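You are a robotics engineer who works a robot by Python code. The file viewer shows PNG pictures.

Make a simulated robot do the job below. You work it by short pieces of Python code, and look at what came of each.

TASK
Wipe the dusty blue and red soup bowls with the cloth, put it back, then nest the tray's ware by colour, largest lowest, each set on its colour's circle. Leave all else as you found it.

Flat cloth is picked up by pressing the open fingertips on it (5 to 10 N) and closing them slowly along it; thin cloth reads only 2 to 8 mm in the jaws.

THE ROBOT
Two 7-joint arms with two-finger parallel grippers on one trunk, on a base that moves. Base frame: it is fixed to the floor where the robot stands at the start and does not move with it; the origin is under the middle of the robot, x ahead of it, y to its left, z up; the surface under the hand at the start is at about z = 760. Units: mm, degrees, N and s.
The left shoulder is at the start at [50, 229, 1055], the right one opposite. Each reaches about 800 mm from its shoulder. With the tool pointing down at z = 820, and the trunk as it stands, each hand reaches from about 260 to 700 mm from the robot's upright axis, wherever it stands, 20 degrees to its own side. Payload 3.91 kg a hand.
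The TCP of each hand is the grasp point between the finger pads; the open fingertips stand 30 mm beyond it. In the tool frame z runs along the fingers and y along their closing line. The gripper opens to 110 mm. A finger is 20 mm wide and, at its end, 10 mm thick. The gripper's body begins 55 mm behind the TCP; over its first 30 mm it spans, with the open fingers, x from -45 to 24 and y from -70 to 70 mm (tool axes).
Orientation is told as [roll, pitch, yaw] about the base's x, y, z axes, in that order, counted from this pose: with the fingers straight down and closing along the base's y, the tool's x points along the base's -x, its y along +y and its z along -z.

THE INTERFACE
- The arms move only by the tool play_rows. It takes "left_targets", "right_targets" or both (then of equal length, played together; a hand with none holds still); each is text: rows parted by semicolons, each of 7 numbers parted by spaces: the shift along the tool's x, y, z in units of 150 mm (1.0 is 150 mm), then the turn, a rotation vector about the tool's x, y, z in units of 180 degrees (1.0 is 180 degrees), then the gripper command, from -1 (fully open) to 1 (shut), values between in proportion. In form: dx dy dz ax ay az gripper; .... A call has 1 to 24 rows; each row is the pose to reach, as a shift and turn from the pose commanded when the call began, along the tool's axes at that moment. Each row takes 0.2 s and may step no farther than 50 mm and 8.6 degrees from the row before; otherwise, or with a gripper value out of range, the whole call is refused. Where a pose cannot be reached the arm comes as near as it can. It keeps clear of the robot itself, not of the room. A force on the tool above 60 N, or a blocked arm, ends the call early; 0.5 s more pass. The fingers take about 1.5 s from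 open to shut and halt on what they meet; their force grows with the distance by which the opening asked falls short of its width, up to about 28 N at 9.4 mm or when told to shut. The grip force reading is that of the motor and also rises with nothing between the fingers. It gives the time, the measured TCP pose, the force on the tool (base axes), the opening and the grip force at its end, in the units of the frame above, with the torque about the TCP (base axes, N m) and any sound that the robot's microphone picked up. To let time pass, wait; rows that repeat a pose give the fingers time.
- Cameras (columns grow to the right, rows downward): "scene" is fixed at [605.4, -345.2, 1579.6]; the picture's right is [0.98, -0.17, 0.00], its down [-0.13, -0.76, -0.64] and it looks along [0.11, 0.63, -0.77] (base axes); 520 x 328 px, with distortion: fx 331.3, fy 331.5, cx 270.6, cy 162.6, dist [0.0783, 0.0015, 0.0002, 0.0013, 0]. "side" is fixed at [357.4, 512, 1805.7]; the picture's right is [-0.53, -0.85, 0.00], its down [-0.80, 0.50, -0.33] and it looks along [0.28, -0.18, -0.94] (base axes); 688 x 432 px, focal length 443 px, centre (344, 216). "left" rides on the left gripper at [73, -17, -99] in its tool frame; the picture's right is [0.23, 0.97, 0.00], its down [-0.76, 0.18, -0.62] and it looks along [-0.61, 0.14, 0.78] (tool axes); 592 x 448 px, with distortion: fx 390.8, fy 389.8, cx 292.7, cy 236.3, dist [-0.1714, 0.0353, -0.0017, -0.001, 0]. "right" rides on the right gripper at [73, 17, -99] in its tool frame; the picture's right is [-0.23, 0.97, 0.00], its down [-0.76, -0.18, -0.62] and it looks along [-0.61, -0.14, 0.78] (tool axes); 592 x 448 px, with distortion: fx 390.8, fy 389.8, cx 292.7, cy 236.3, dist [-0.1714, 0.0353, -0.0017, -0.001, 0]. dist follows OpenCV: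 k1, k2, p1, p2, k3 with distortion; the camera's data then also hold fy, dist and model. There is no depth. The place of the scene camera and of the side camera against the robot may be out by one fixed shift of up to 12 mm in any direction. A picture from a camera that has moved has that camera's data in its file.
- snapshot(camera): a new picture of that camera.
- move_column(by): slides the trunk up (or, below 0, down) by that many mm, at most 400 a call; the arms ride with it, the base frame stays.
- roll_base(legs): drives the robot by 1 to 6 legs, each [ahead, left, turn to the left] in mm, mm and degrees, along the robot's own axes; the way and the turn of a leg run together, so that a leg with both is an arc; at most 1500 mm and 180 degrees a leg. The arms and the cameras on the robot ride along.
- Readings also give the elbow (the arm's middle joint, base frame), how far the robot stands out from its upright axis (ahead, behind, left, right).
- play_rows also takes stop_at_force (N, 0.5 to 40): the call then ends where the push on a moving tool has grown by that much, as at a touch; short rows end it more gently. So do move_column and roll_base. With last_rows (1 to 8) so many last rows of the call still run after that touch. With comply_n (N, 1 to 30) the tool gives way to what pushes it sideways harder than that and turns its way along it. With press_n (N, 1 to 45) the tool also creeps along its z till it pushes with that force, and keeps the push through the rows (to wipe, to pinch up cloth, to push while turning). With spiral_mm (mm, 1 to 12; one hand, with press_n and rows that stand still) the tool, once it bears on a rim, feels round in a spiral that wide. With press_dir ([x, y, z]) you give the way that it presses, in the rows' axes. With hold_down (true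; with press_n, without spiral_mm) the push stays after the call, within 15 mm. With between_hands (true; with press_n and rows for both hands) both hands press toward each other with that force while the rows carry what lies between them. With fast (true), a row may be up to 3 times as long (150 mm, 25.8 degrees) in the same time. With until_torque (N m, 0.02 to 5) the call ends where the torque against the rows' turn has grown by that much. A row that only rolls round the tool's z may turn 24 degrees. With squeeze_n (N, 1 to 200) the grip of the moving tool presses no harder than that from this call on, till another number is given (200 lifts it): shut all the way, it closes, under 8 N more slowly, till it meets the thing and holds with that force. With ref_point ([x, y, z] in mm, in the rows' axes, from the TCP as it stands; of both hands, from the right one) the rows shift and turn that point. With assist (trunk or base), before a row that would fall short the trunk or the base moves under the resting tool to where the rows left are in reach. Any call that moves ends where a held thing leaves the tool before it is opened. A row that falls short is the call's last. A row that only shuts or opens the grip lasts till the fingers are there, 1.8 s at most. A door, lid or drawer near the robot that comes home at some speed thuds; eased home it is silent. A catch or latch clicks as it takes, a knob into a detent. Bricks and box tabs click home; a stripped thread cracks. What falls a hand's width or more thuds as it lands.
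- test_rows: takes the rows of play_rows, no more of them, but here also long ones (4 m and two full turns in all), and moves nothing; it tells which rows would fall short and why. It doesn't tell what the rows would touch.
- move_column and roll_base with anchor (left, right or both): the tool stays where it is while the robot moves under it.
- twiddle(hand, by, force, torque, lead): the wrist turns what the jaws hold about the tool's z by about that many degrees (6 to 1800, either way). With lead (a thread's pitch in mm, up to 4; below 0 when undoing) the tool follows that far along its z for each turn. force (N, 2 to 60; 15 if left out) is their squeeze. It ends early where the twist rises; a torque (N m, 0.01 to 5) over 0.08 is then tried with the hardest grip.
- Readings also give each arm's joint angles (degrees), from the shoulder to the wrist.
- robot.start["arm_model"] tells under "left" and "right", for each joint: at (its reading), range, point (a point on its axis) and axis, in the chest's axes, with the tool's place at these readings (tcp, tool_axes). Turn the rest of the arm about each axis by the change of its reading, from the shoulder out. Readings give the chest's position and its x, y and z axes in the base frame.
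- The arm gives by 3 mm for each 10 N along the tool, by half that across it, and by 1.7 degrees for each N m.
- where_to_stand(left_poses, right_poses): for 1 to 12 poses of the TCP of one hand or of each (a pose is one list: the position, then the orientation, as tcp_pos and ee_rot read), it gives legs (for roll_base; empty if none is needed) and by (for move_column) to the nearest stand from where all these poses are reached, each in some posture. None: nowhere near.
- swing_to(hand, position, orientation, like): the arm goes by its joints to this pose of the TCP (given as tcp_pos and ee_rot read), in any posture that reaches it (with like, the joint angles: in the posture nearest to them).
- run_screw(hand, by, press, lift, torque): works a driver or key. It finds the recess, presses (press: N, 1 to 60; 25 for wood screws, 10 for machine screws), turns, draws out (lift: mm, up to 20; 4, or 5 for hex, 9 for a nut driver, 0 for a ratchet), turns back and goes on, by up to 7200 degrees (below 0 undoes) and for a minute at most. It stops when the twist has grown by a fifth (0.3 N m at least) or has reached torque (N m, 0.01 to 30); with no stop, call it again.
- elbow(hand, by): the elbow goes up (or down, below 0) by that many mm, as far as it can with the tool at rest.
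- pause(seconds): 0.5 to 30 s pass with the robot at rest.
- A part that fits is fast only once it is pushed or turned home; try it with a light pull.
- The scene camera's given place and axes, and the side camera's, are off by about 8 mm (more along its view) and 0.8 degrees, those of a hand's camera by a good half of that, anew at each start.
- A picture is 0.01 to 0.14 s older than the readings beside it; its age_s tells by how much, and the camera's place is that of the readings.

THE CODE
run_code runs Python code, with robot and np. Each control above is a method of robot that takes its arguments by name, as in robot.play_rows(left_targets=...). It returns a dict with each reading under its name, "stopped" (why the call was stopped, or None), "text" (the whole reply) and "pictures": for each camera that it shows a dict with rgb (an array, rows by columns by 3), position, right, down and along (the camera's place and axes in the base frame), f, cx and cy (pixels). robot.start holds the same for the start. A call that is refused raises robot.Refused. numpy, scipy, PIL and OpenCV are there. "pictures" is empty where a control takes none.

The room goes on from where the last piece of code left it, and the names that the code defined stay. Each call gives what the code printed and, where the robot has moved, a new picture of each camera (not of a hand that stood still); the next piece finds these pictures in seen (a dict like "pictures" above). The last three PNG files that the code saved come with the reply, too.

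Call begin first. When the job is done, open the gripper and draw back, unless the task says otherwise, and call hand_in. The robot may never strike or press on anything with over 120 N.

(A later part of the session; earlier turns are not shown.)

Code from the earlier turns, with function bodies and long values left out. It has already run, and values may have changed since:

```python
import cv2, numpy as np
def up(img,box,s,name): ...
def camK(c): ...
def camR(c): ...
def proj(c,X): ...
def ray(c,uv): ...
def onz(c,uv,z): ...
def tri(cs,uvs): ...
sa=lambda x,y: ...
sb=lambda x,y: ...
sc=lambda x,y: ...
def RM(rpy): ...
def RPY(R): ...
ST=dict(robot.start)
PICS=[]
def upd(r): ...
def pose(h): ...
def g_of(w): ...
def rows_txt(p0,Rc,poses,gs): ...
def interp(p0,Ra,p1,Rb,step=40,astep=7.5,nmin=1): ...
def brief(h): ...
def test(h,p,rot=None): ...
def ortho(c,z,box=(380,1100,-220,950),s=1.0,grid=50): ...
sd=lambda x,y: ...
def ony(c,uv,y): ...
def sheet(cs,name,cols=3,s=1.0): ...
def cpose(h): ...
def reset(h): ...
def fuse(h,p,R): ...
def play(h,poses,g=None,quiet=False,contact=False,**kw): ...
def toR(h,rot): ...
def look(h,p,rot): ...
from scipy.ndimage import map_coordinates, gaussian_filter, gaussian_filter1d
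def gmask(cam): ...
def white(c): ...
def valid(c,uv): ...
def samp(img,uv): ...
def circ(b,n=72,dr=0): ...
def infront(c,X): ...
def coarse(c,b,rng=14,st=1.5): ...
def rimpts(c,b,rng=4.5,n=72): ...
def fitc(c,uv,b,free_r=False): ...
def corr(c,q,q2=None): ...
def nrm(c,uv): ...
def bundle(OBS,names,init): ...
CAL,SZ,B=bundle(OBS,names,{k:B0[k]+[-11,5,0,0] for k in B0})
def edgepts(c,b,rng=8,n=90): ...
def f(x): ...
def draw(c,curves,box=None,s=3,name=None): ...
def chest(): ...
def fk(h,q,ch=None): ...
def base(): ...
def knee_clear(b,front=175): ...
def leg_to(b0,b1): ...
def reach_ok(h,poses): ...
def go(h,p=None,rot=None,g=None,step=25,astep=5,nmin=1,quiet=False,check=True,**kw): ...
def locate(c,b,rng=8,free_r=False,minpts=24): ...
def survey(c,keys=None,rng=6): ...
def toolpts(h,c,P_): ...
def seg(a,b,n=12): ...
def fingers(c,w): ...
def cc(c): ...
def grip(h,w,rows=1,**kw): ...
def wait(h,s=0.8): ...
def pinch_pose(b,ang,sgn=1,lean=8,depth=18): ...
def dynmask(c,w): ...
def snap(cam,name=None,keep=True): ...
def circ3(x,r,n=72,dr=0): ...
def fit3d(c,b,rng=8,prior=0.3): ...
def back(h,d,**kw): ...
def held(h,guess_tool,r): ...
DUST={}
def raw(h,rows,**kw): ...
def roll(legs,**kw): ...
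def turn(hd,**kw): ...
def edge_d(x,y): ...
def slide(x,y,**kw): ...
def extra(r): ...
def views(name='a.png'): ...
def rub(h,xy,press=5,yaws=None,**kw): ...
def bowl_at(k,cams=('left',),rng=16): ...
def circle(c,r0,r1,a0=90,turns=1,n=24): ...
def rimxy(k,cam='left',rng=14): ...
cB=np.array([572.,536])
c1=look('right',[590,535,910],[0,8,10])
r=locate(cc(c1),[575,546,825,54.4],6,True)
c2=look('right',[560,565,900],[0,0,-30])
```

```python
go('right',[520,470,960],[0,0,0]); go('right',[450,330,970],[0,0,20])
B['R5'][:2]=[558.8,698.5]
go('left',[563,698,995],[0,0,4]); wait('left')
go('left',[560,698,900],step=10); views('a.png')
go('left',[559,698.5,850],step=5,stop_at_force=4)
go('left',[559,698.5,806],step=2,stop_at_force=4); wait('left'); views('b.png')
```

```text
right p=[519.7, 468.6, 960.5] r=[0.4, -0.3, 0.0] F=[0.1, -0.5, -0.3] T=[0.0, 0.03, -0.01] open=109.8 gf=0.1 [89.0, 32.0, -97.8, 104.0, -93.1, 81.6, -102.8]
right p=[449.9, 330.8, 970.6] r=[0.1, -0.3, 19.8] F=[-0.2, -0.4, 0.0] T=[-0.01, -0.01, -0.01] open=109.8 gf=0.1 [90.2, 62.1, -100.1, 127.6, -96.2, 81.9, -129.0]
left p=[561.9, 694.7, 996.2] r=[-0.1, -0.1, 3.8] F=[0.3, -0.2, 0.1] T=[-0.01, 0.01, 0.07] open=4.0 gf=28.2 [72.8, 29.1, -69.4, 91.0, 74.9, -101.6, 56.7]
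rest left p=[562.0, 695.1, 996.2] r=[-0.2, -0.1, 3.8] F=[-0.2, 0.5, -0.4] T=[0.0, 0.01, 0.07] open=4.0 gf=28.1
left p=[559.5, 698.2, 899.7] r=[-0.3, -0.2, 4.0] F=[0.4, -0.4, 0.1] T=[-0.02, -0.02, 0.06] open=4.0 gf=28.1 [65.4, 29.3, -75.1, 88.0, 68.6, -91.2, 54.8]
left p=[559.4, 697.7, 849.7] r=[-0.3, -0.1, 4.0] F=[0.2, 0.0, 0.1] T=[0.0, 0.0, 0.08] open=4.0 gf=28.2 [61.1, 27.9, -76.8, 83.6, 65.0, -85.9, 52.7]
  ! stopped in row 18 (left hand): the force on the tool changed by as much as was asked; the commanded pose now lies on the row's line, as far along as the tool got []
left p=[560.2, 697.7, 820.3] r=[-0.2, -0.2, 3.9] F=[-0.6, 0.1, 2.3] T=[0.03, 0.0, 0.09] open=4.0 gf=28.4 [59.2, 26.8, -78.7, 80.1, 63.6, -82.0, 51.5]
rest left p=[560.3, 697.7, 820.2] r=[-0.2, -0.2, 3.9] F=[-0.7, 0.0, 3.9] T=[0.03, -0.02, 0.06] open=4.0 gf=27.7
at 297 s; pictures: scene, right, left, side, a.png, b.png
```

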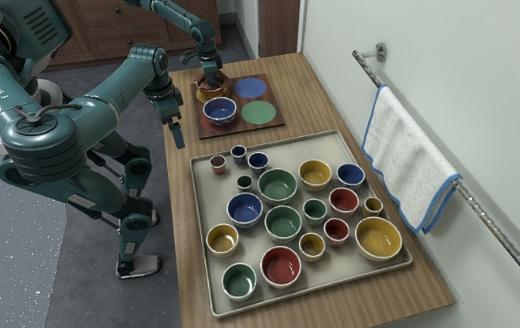

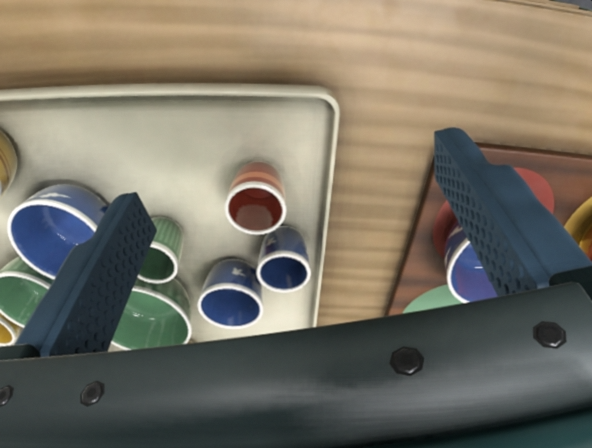

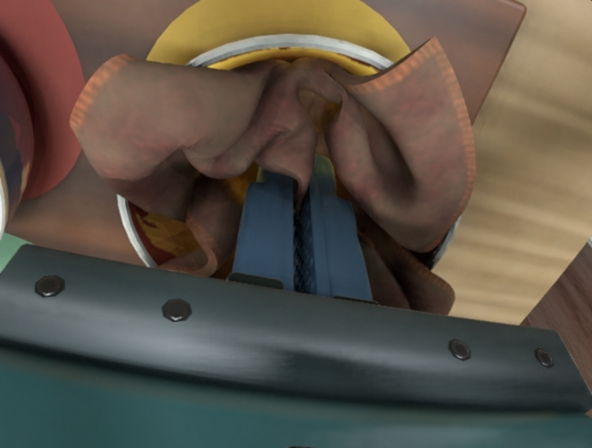

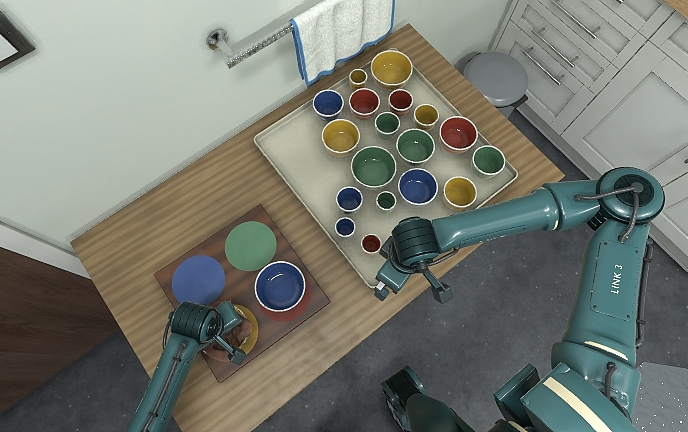

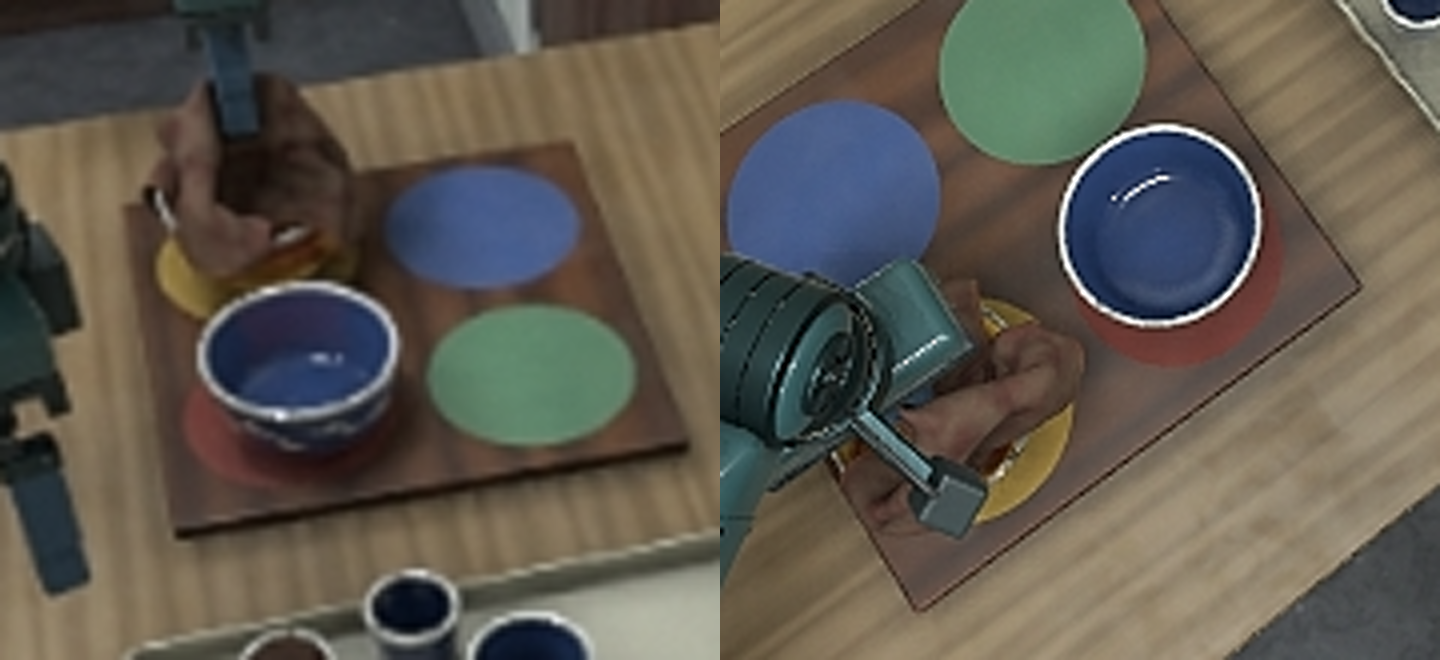

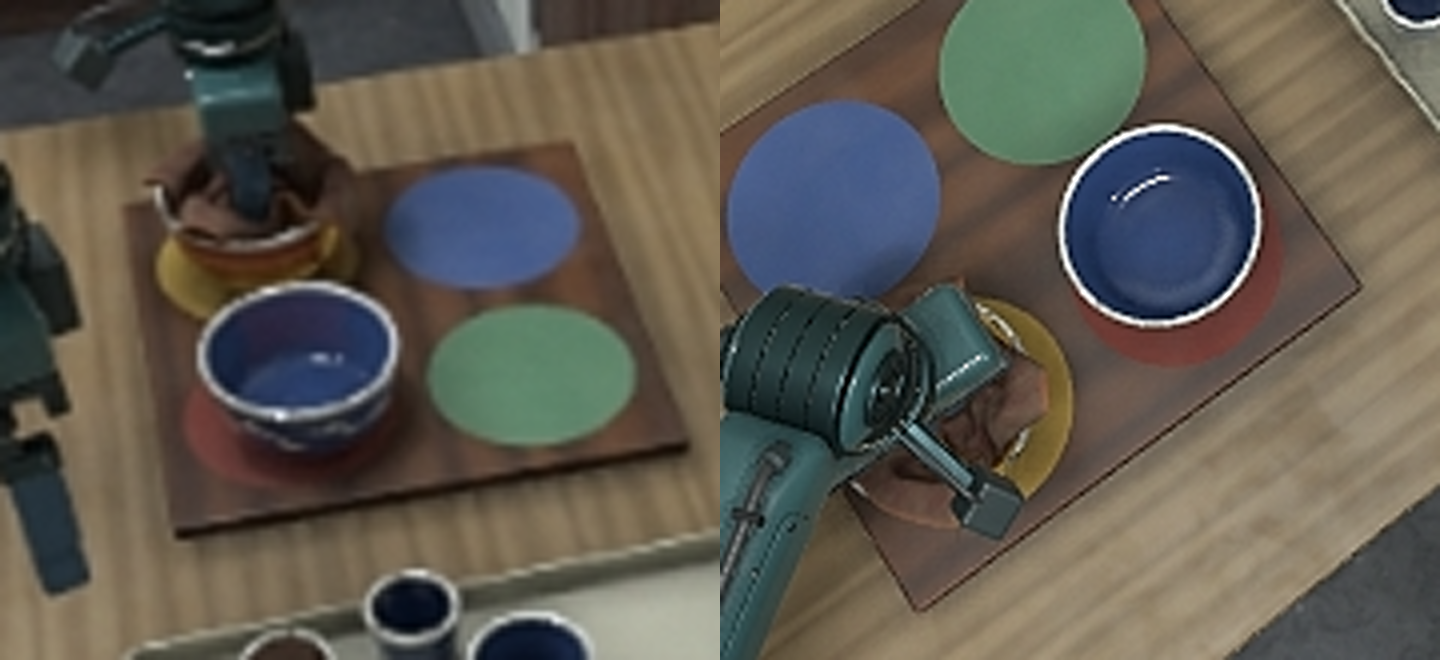

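```python
cR=np.array([559.,698])
rub('left',[cR]*5)
rub('left',circle(cR,0,12)); rimxy('R5')
rub('left',circle(cR,12,19)); rimxy('R5')
rub('left',circle(cR,19,19)); rimxy('R5')
rub('left',circle(cR,19,25)); q=rimxy('R5'); views('a.png')
assert np.linalg.norm(q-cR)<16
rub('left',circle(cR,25,25),yaws=np.linspace(4,-70,25)[1:]); rimxy('R5')
rub('left',circle(cR,25,25),yaws=np.linspace(-70,4,25)[1:]); rimxy('R5')
rub('left',circle(cR,25,25),yaws=np.linspace(4,70,25)[1:]); rimxy('R5')
rub('left',circle(cR,25,8),yaws=np.linspace(70,4,25)[1:]); q=rimxy('R5')
views('b.png')
```

```text
None [] left p=[560.3, 699.1, 820.1] r=[-0.2, -0.4, 3.9] F=[0.0, -0.4, 6.3] T=[-0.03, -0.08, 0.05] open=4.0 gf=28.6
None [] left p=[559.7, 709.5, 820.5] r=[-0.3, -0.3, 4.1] F=[1.0, -1.1, 4.4] T=[-0.01, -0.07, 0.05] open=4.0 gf=27.4
  rim R5 left [558.8 697.5] 2174
None [] left p=[557.4, 715.2, 819.7] r=[-0.3, -0.2, 4.0] F=[1.1, -1.6, 3.2] T=[-0.02, -0.05, 0.03] open=4.0 gf=28.1
  rim R5 left [560.8 696.5] 2240
None [] left p=[558.8, 717.0, 819.8] r=[-0.3, -0.3, 4.1] F=[2.1, -1.2, 5.1] T=[0.01, -0.07, 0.02] open=4.0 gf=27.6
  rim R5 left [560.8 699.5] 2134
None [] left p=[560.6, 723.8, 820.5] r=[-0.3, -0.3, 4.0] F=[2.6, -1.2, 5.0] T=[0.02, -0.09, 0.07] open=4.0 gf=28.1
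  rim R5 left [564.8 707.5] 2702
None [] left p=[557.2, 724.5, 820.6] r=[0.3, 0.0, -69.7] F=[2.4, -0.7, 4.9] T=[-0.05, -0.04, 0.08] open=4.0 gf=28.7
  rim R5 left [564.8 706.5] 2329
None [] left p=[560.0, 721.5, 820.3] r=[-0.2, 0.4, 3.4] F=[1.8, -3.0, 4.1] T=[-0.04, -0.03, -0.05] open=4.0 gf=27.7
  rim R5 left [564.8 702.5] 3909
None [] left p=[558.1, 722.7, 820.2] r=[0.2, -0.6, 69.9] F=[1.0, -1.1, 4.5] T=[0.0, -0.04, -0.05] open=4.0 gf=28.1
  rim R5 left [562.8 707.5] 3354
None [] left p=[557.7, 707.0, 819.7] r=[-0.4, 0.0, 4.7] F=[0.7, -0.3, 4.6] T=[0.02, -0.05, 0.08] open=4.0 gf=27.9
  rim R5 left [565.8 707.5] 3939
at 341 s; pictures: scene, left, side, a.png, b.png
```

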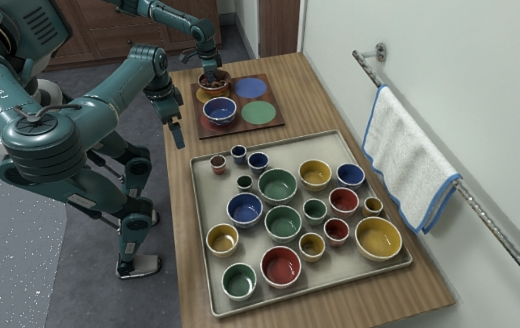

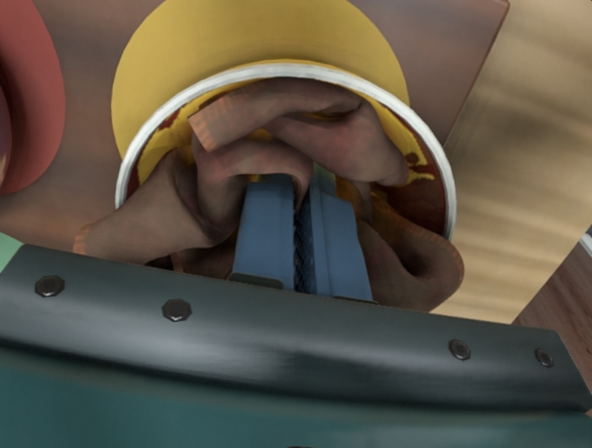

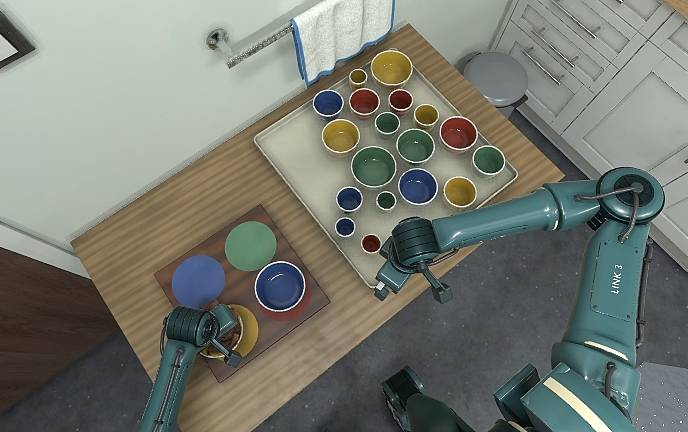

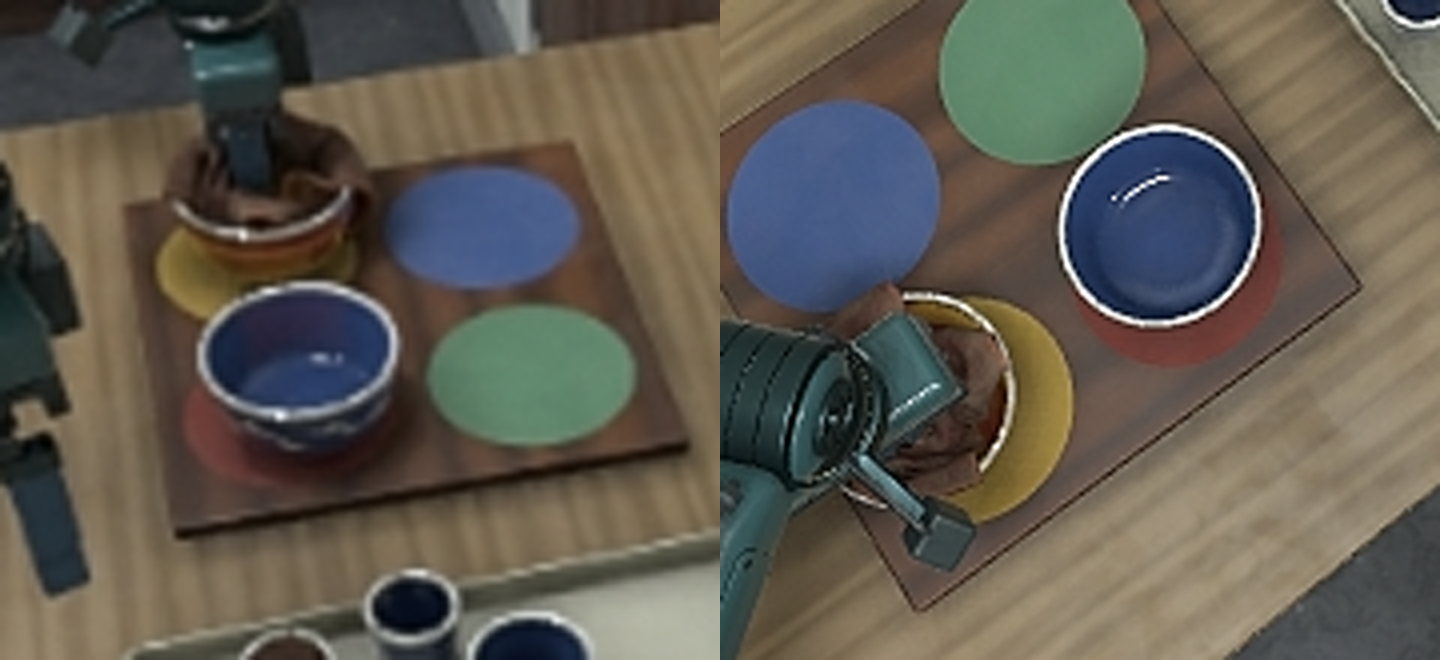

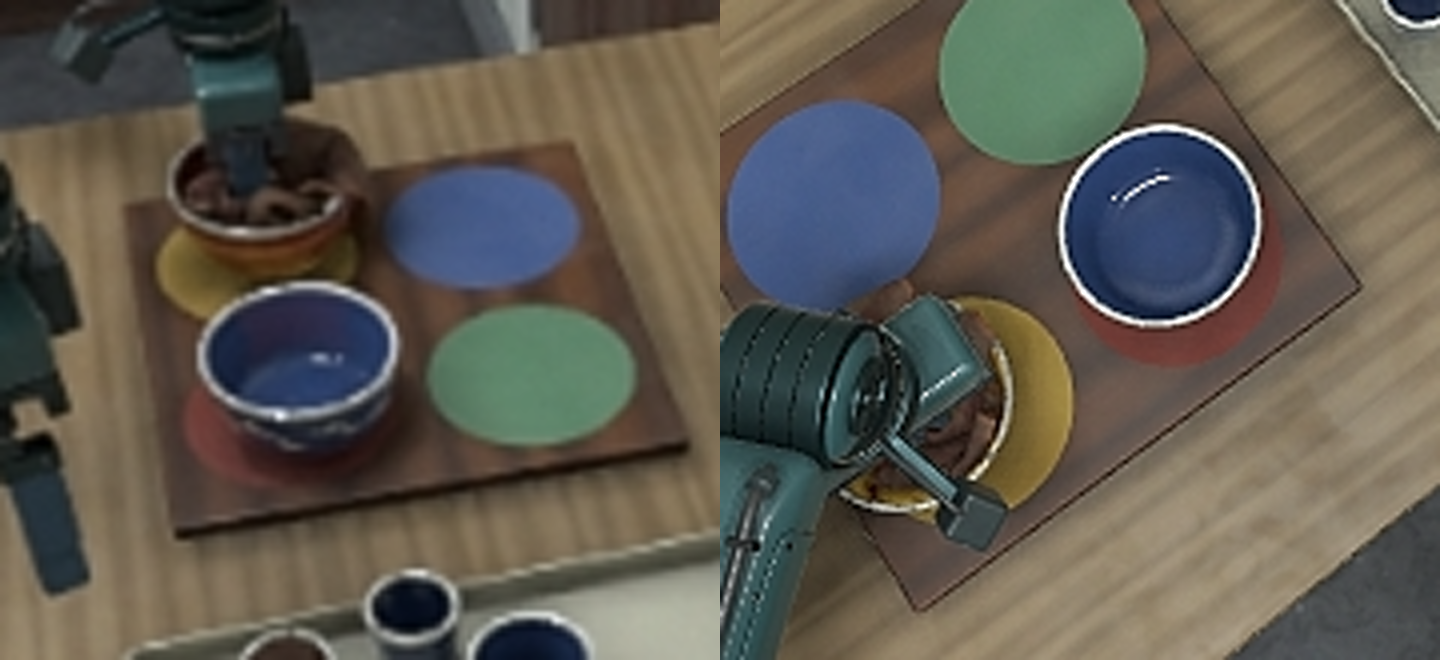

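```python
go('left',[564,707,860],[0,0,4],step=4); reset('left'); wait('left')
go('left',[564,707,1005],step=10); wait('left')
go('left',[470,940,1020],step=20)
go('right',[500,560,960],[0,0,10])
print(test('right',[570,690,915],[0,8,25]))
c1=look('right',[570,690,915],[0,8,25]); r=locate(cc(c1),[565,707,825,54.4],6,True); print(r); B['R5'][:2]=r[0][:2]
c2=look('right',[545,710,905],[0,0,-10])
sheet([c1['rgb'][0:260,130:460],c2['rgb'][0:260,130:460]],'a.png',2,2.7)
```

```text
left p=[565.5, 707.7, 858.4] r=[0.1, -0.1, 3.9] F=[0.4, -0.1, -0.6] T=[0.01, 0.03, 0.08] open=4.0 gf=27.8 [54.2, 26.2, -64.4, 83.2, 57.5, -93.1, 47.8]
rest left p=[565.4, 707.8, 858.0] r=[0.1, 0.0, 3.9] F=[1.2, -0.6, 0.1] T=[0.0, -0.02, 0.1] open=4.0 gf=28.0
left p=[563.2, 706.2, 1002.8] r=[0.3, 0.2, 3.7] F=[0.9, 0.3, -0.1] T=[-0.02, -0.03, 0.08] open=4.0 gf=28.2 [73.8, 30.0, -68.9, 90.5, 75.9, -102.9, 55.2]
rest left p=[563.5, 706.1, 1003.3] r=[0.2, 0.2, 3.7] F=[-0.1, -0.1, -0.6] T=[-0.02, -0.01, 0.05] open=4.0 gf=28.4
left p=[471.0, 940.6, 1020.1] r=[0.2, 0.2, 3.7] F=[-0.1, -0.2, 0.0] T=[0.0, -0.01, 0.06] open=4.0 gf=27.6 [67.1, 70.8, -60.6, 105.2, 84.9, -99.5, 31.0]
right p=[499.9, 560.8, 959.3] r=[0.0, 0.0, 10.4] F=[-0.8, -0.4, -0.4] T=[0.0, 0.01, -0.03] open=109.8 gf=0.0 [87.5, 15.9, -96.7, 96.3, -93.2, 83.0, -105.0]
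every row is in reach
right p=[570.8, 691.4, 914.3] r=[-0.1, 7.7, 25.4] F=[0.5, -0.2, 0.3] T=[-0.02, 0.0, 0.03] open=109.8 gf=0.0
(array([563.70696946, 707.04167803,  54.10153203]), 65, 0.05858432196812329)
right p=[544.0, 712.4, 905.3] r=[0.1, -0.3, -9.6] F=[-0.5, 0.3, -0.1] T=[-0.01, -0.01, -0.02] open=109.8 gf=0.2
at 359 s; pictures: scene, right, left, side, a.png
```

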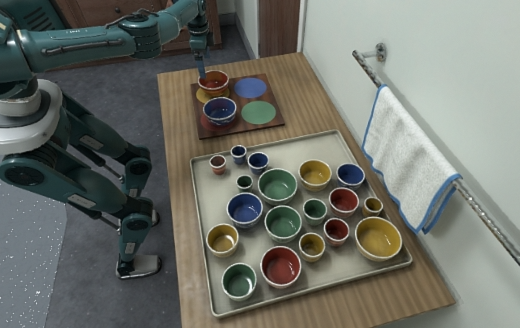

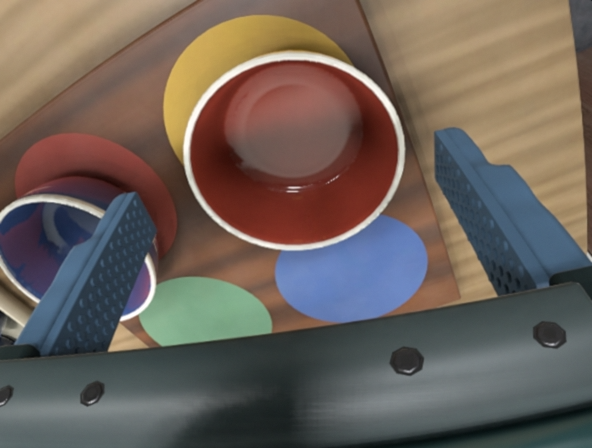

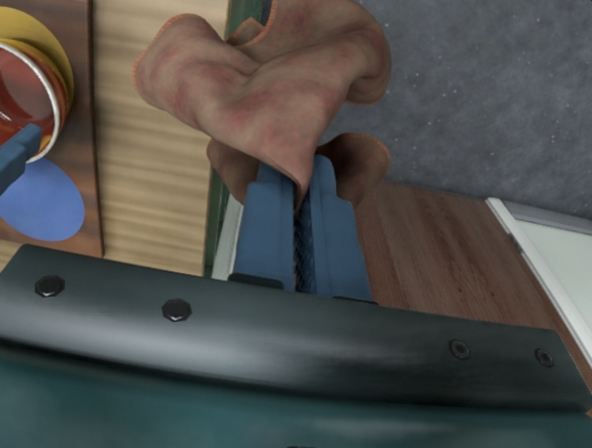

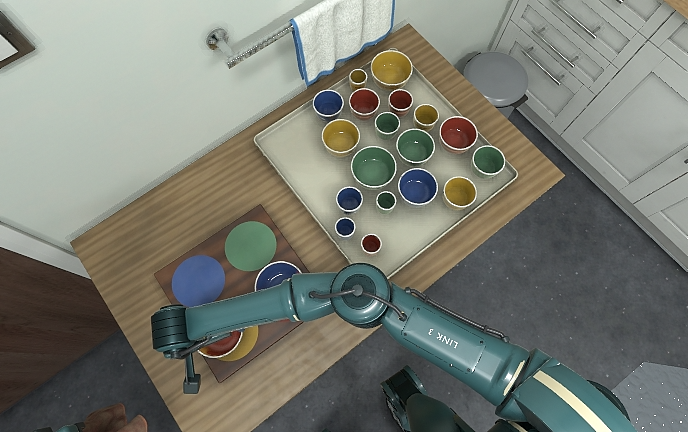

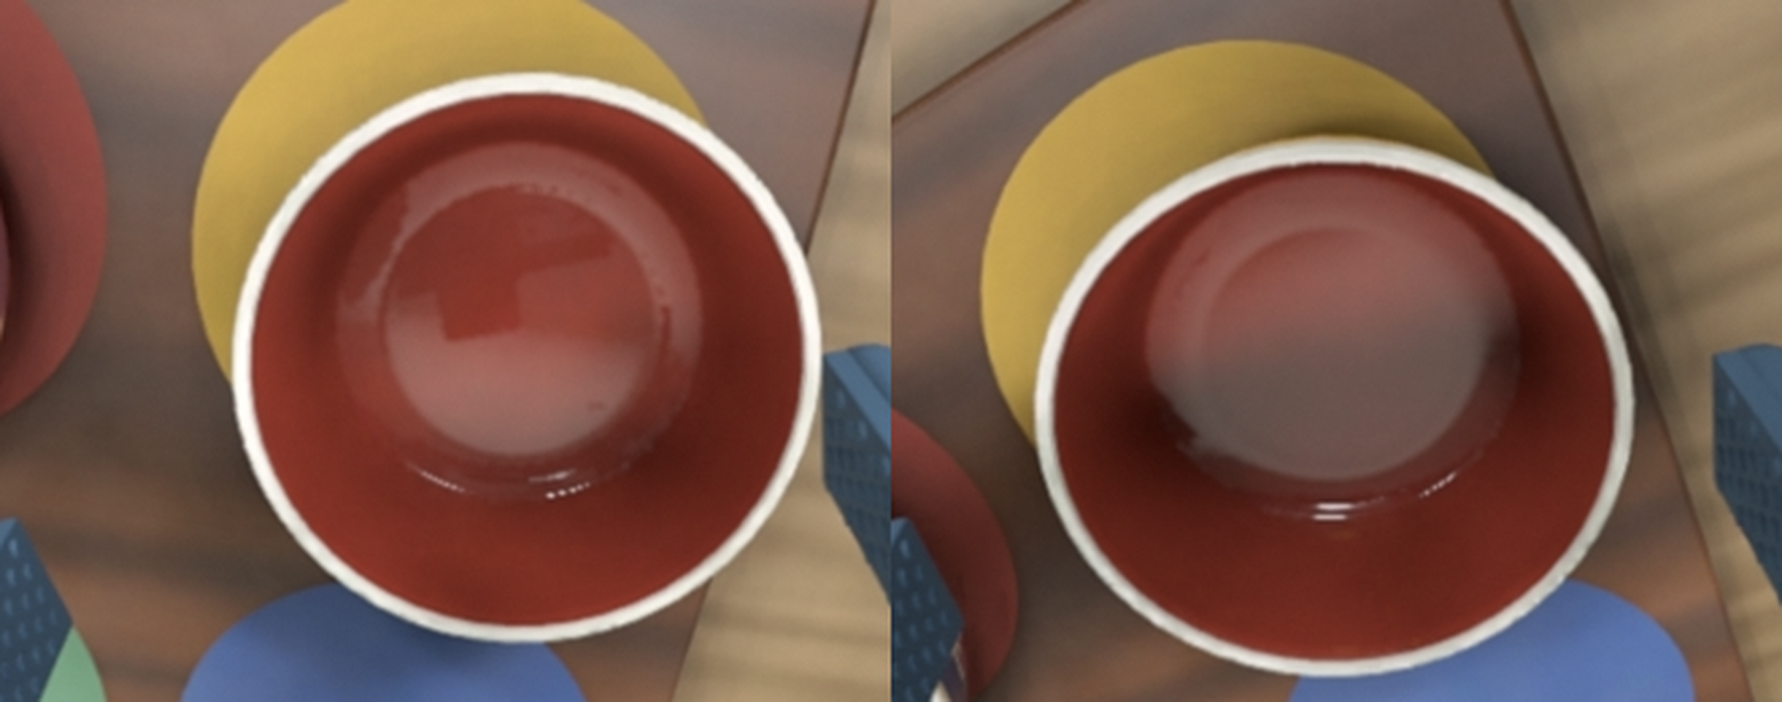

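```python
go('right',[500,560,970],[0,0,0]); go('right',[430,270,1000],[0,0,5])
def dustmap(c,b,col,z=800):
    im=ortho(cc(c),z,(b[0]-75,b[0]+75,b[1]-75,b[1]+75),3,0).astype(float)
    im=gaussian_filter(im,(1.5,1.5,0))
    q=(im[:,:,1]+3)/(im[:,:,0]+3) if col=='R' else (im[:,:,0]+3)/(im[:,:,2]+3)
    q=np.clip((q-0.2)/0.6,0,1); return cv2.applyColorMap((q*255).astype(np.uint8),cv2.COLORMAP_TURBO)[:,:,::-1]
rp=[c for c in PICS if c['cam']=='right'][-4:]
s=snap('side')
sheet([dustmap(DUST['B0'],[572,535],'B'),dustmap(rp[0],B['B5'],'B'),dustmap(rp[1],B['B5'],'B'),dustmap(s,B['B5'],'B'),
       dustmap(DUST['R0'],[559,698],'R'),dustmap(rp[2],B['R5'],'R'),dustmap(rp[3],B['R5'],'R'),dustmap(s,B['R5'],'R')],'a.png',4)
up(s['rgb'],(180,245,330,375),7,'b.png')
```

```text
right p=[499.5, 559.7, 969.7] r=[0.3, -0.2, 0.0] F=[-0.1, 0.3, 0.7] T=[-0.02, 0.0, 0.02] open=109.8 gf=0.1 [89.4, 16.2, -97.2, 96.8, -91.6, 82.5, -94.5]
right p=[432.6, 271.0, 999.4] r=[0.2, 0.0, 5.2] F=[0.6, 0.0, -0.5] T=[0.0, 0.03, 0.01] open=109.8 gf=0.1 [93.3, 76.3, -97.5, 131.8, -92.1, 86.0, -124.7]
at 364 s; pictures: scene, right, side, a.png, b.png
```

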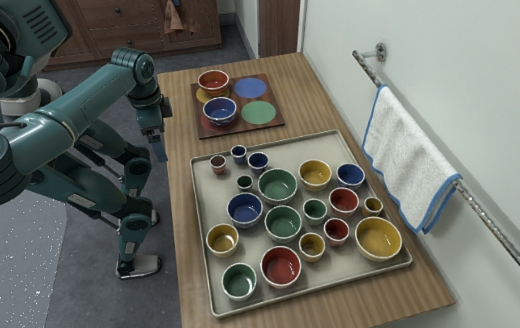

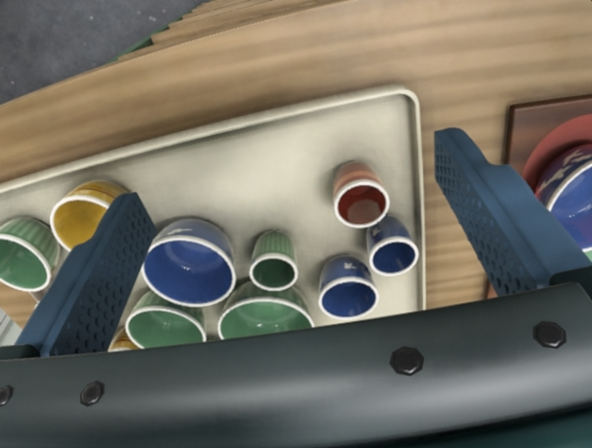

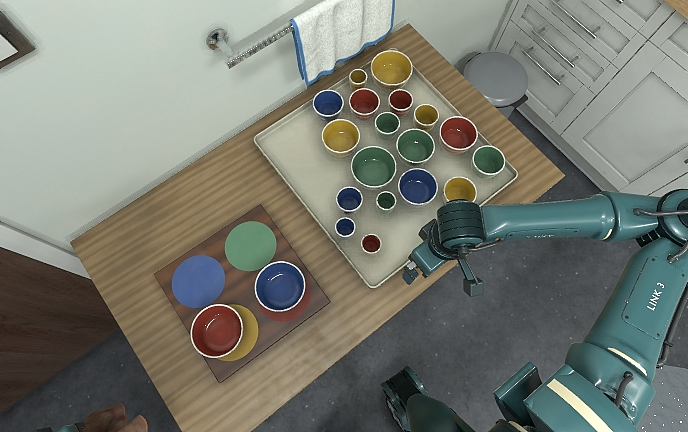

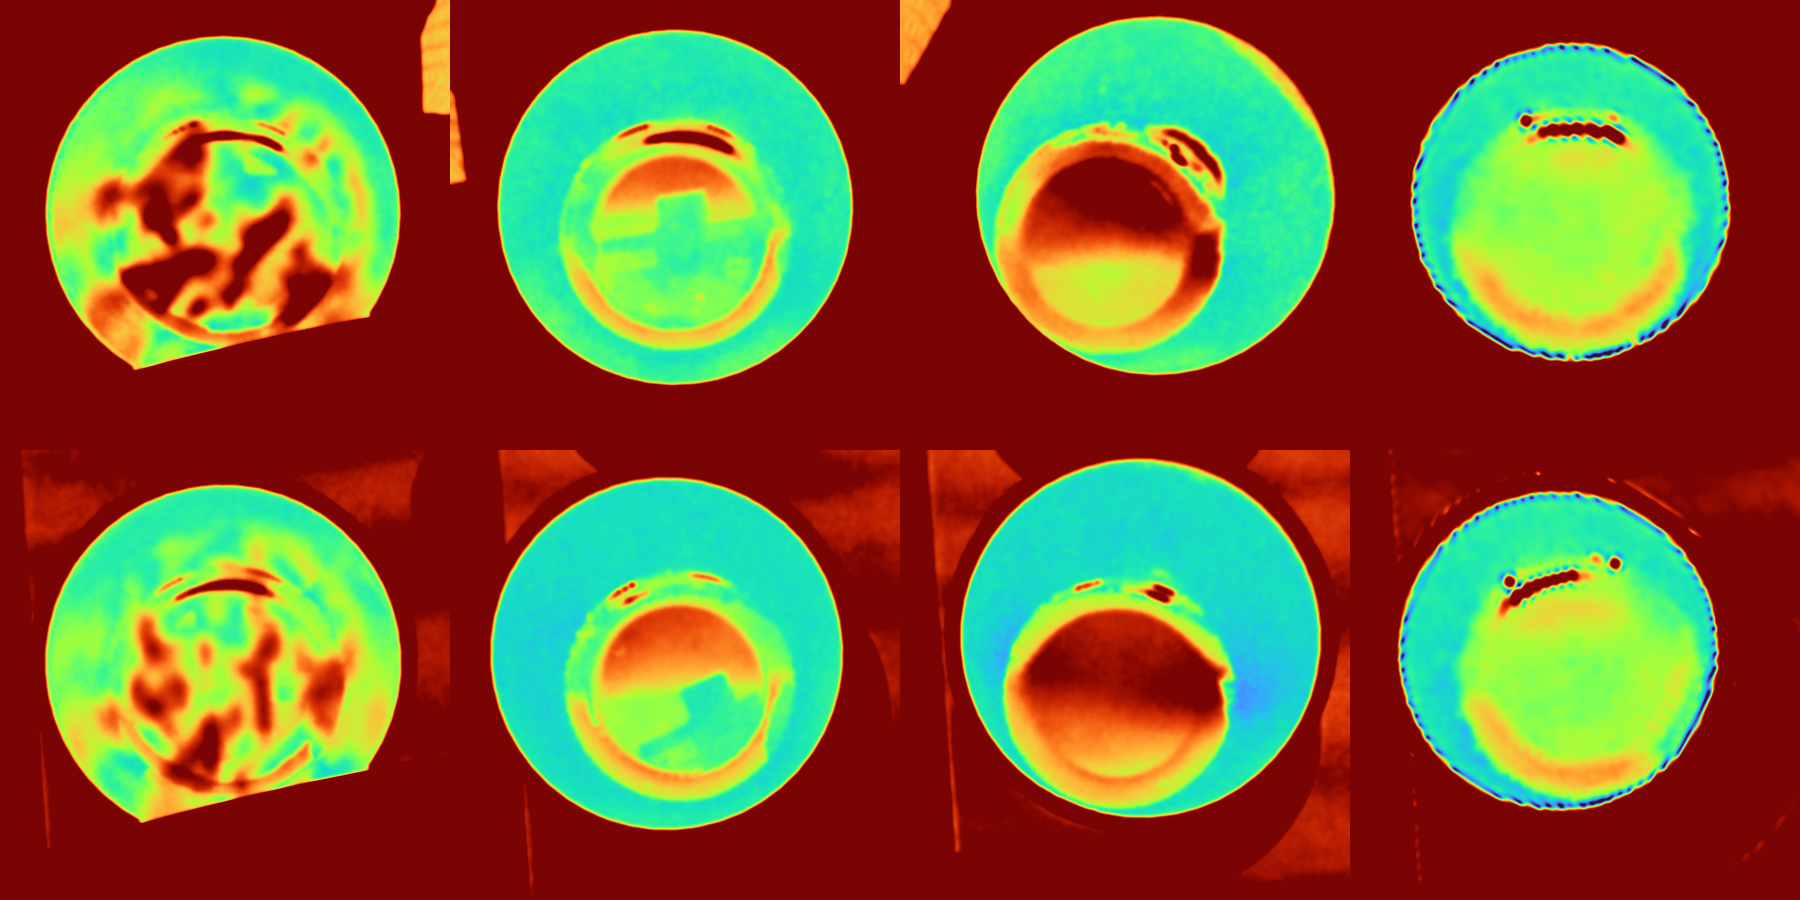

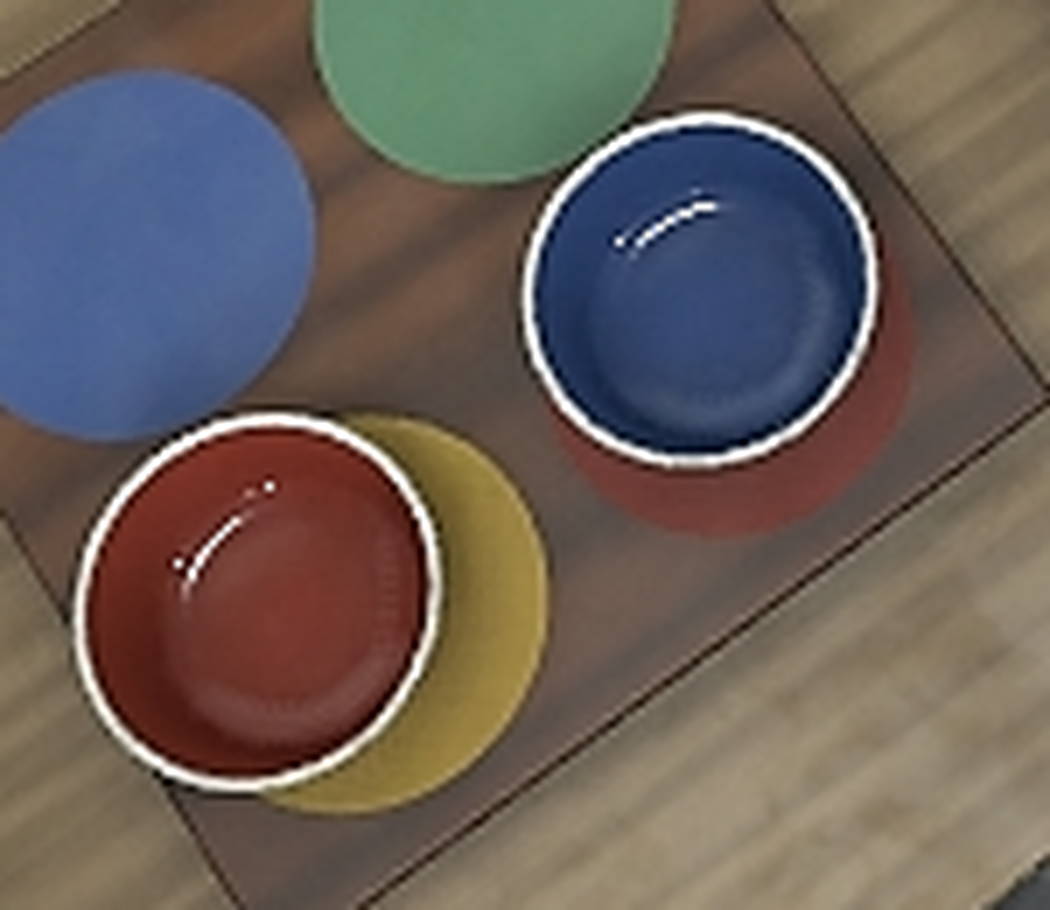

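```python
go('left',[420,930,1020],[0,0,55])
go('right',[400,290,1000],[0,0,5])
turn(-65); slide(80,545)
print(brief('left'),ST['left_joint angles']); print(brief('right'))
print(test('left',[868,642,800],[0,-8,4]))
go('left',[800,642,1000],[0,-4,4]); wait('left')
s=snap('scene'); up(s['rgb'],(200,0,380,150),6,'a.png')
```

```text
left p=[420.7, 929.5, 1019.1] r=[0.3, 0.0, 54.8] F=[-0.1, 0.6, -0.5] T=[0.02, -0.02, -0.09] open=4.0 gf=27.8 [62.5, 79.2, -58.9, 117.2, 87.3, -96.0, 86.4]
right p=[401.0, 288.4, 998.5] r=[0.2, 0.0, 5.0] F=[-1.1, -0.4, 0.7] T=[0.01, -0.01, 0.0] open=109.8 gf=0.1 [92.7, 75.8, -97.1, 138.6, -92.8, 86.5, -117.4]
Traceback (most recent call last):
  File "code45", line 4, in <module>
    turn(-65); slide(80,545)
    ~~~~^^^^^
  File "code33", line 11, in turn
    b=base(); k=min(knee_clear(np.array([b[0],b[1],a])) for a in np.linspace(b[2],hd,20)[1:]); assert k>=55,k
                                                                                                      ^^^^^
AssertionError: 50.53024269659164
at 369 s; pictures: scene, right, left, side
```

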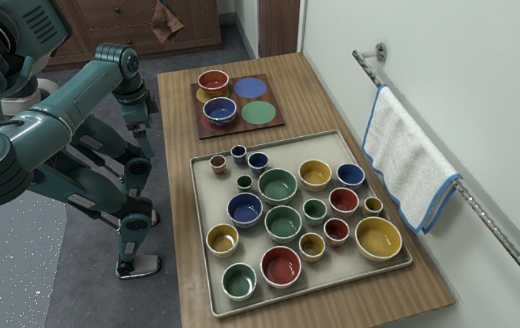

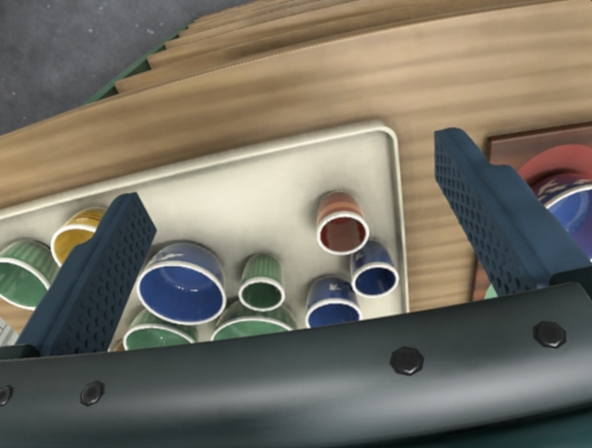

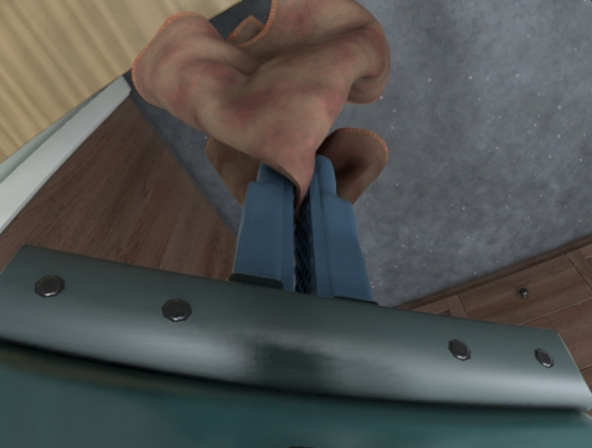

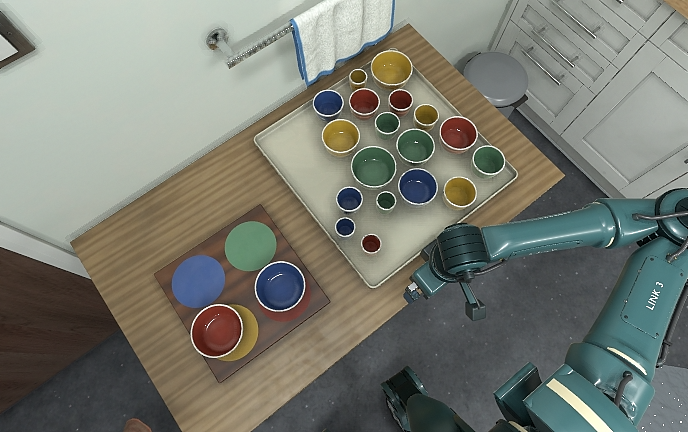

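```python
slide(55,545); turn(-62); slide(80,545)
print(brief('left'),ST['left_joint angles']); print(brief('right'))
print(test('left',[868,642,800],[0,-8,4]))
go('left',[800,642,1000],[0,-4,4]); wait('left')
s=snap('scene'); up(s['rgb'],(200,0,380,150),6,'a.png')
```

```text
base [ 55.6 545.    4.8] knee clear 149.0 None [] 1205.7
base [ 55.3 545.3 -64.1] knee clear 94.0 None [] 1205.7
base [ 80.2 544.5 -64.1] knee clear 70.0 None [] 1205.2
left p=[576.3, 368.7, 1019.9] r=[0.2, -0.1, -13.7] F=[0.3, -0.9, 0.1] T=[0.03, 0.03, 0.08] open=4.0 gf=28.0 [62.5, 79.1, -58.9, 117.0, 87.3, -96.0, 86.9]
right p=[-30.1, 157.1, 998.4] r=[-0.1, 0.0, -63.9] F=[-0.6, 0.3, 0.2] T=[0.01, 0.04, 0.0] open=109.8 gf=0.0
every row is in reach
left p=[797.9, 644.7, 999.5] r=[0.2, -3.9, 4.0] F=[0.3, -0.2, 0.1] T=[-0.01, -0.01, -0.08] open=4.0 gf=28.1 [56.7, 111.7, -75.4, 84.0, 101.1, -72.0, 41.0]
rest left p=[797.6, 644.3, 999.5] r=[0.2, -3.9, 4.0] F=[-0.7, -0.2, 0.7] T=[0.01, 0.01, -0.07] open=4.0 gf=28.1
at 381 s; pictures: scene, right, left, side, a.png
```

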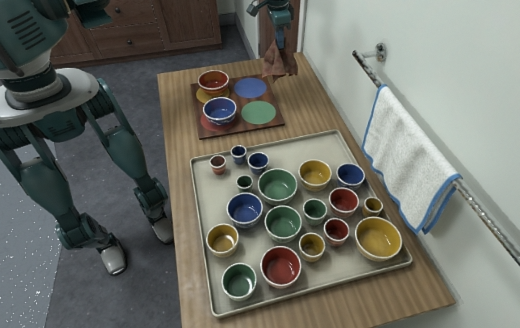

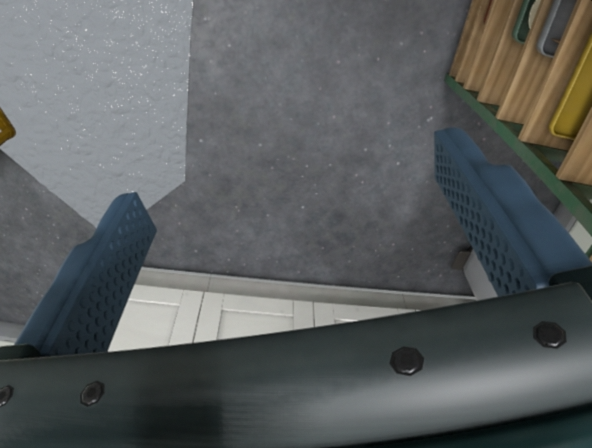

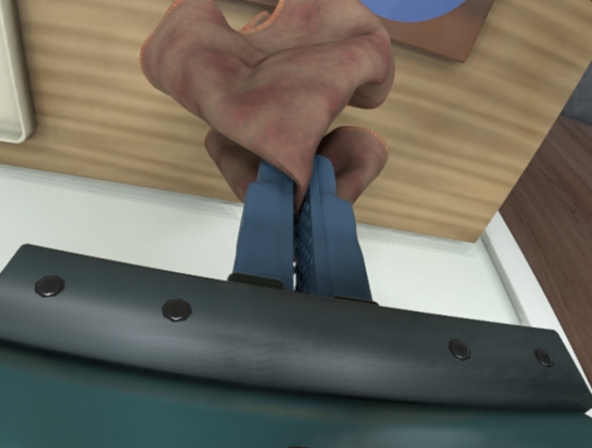

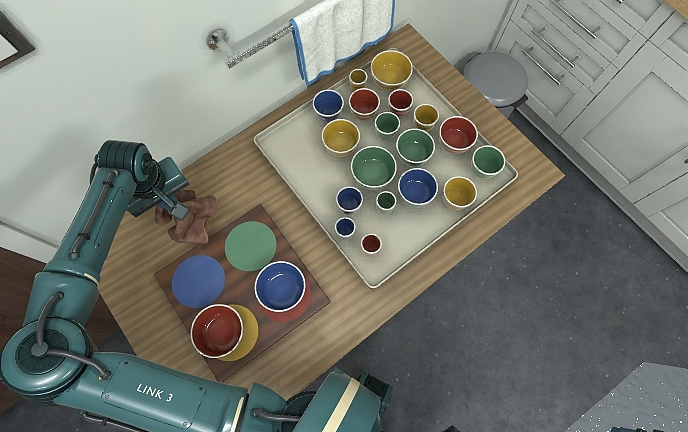

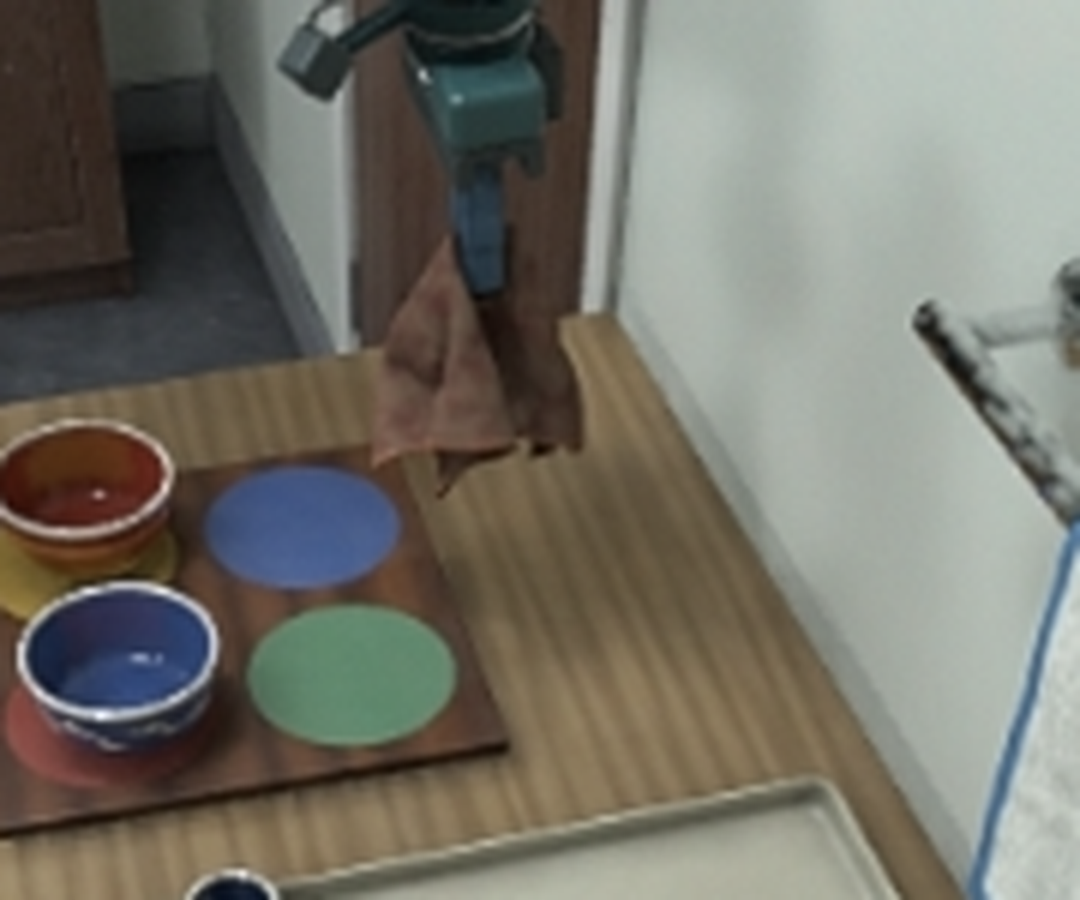

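```python
def views2(name='a.png'):
    s=snap('scene',keep=False); d=snap('side',keep=False)
    a=cv2.resize(s['rgb'][30:140,225:345],None,fx=6,fy=6,interpolation=cv2.INTER_CUBIC)
    b=cv2.resize(d['rgb'][140:305,105:285],None,fx=4,fy=4,interpolation=cv2.INTER_CUBIC)
    sheet([a,b],name,2)
go('left',[862,642,935],[0,-6,4],step=12); wait('left')
go('left',[862,642,865],step=6); views2('a.png')
go('left',[862,642,797],step=4,stop_at_force=3); wait('left'); views2('b.png')
```

```text
left p=[863.3, 640.9, 933.6] r=[0.0, -6.0, 4.1] F=[0.4, 0.4, -0.2] T=[0.0, 0.03, -0.06] open=4.0 gf=28.0 [55.0, 97.5, -80.5, 62.3, 103.0, -64.8, 31.7]
rest left p=[863.1, 640.7, 934.0] r=[0.0, -6.1, 4.1] F=[0.0, -0.2, 0.3] T=[0.01, 0.01, -0.09] open=4.0 gf=28.1
left p=[860.0, 642.8, 866.2] r=[0.0, -6.1, 4.1] F=[-0.2, 0.2, -0.7] T=[0.03, 0.03, -0.08] open=4.0 gf=28.2 [49.7, 91.6, -87.6, 57.1, 110.4, -54.3, 29.0]
  ! stopped in row 18 (left hand): the force on the tool changed by as much as was asked; the commanded pose now lies on the row's line, as far along as the tool got []
left p=[862.1, 641.7, 805.5] r=[0.0, -6.1, 4.1] F=[0.7, -0.2, 1.1] T=[0.02, -0.03, -0.05] open=4.0 gf=27.5 [43.0, 83.0, -90.3, 46.9, 119.7, -48.0, 22.9]
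rest left p=[862.0, 641.7, 805.5] r=[0.0, -6.1, 4.1] F=[-0.1, 0.0, 1.0] T=[-0.02, -0.01, -0.05] open=4.0 gf=28.3
at 395 s; pictures: scene, left, side, a.png, b.png
```

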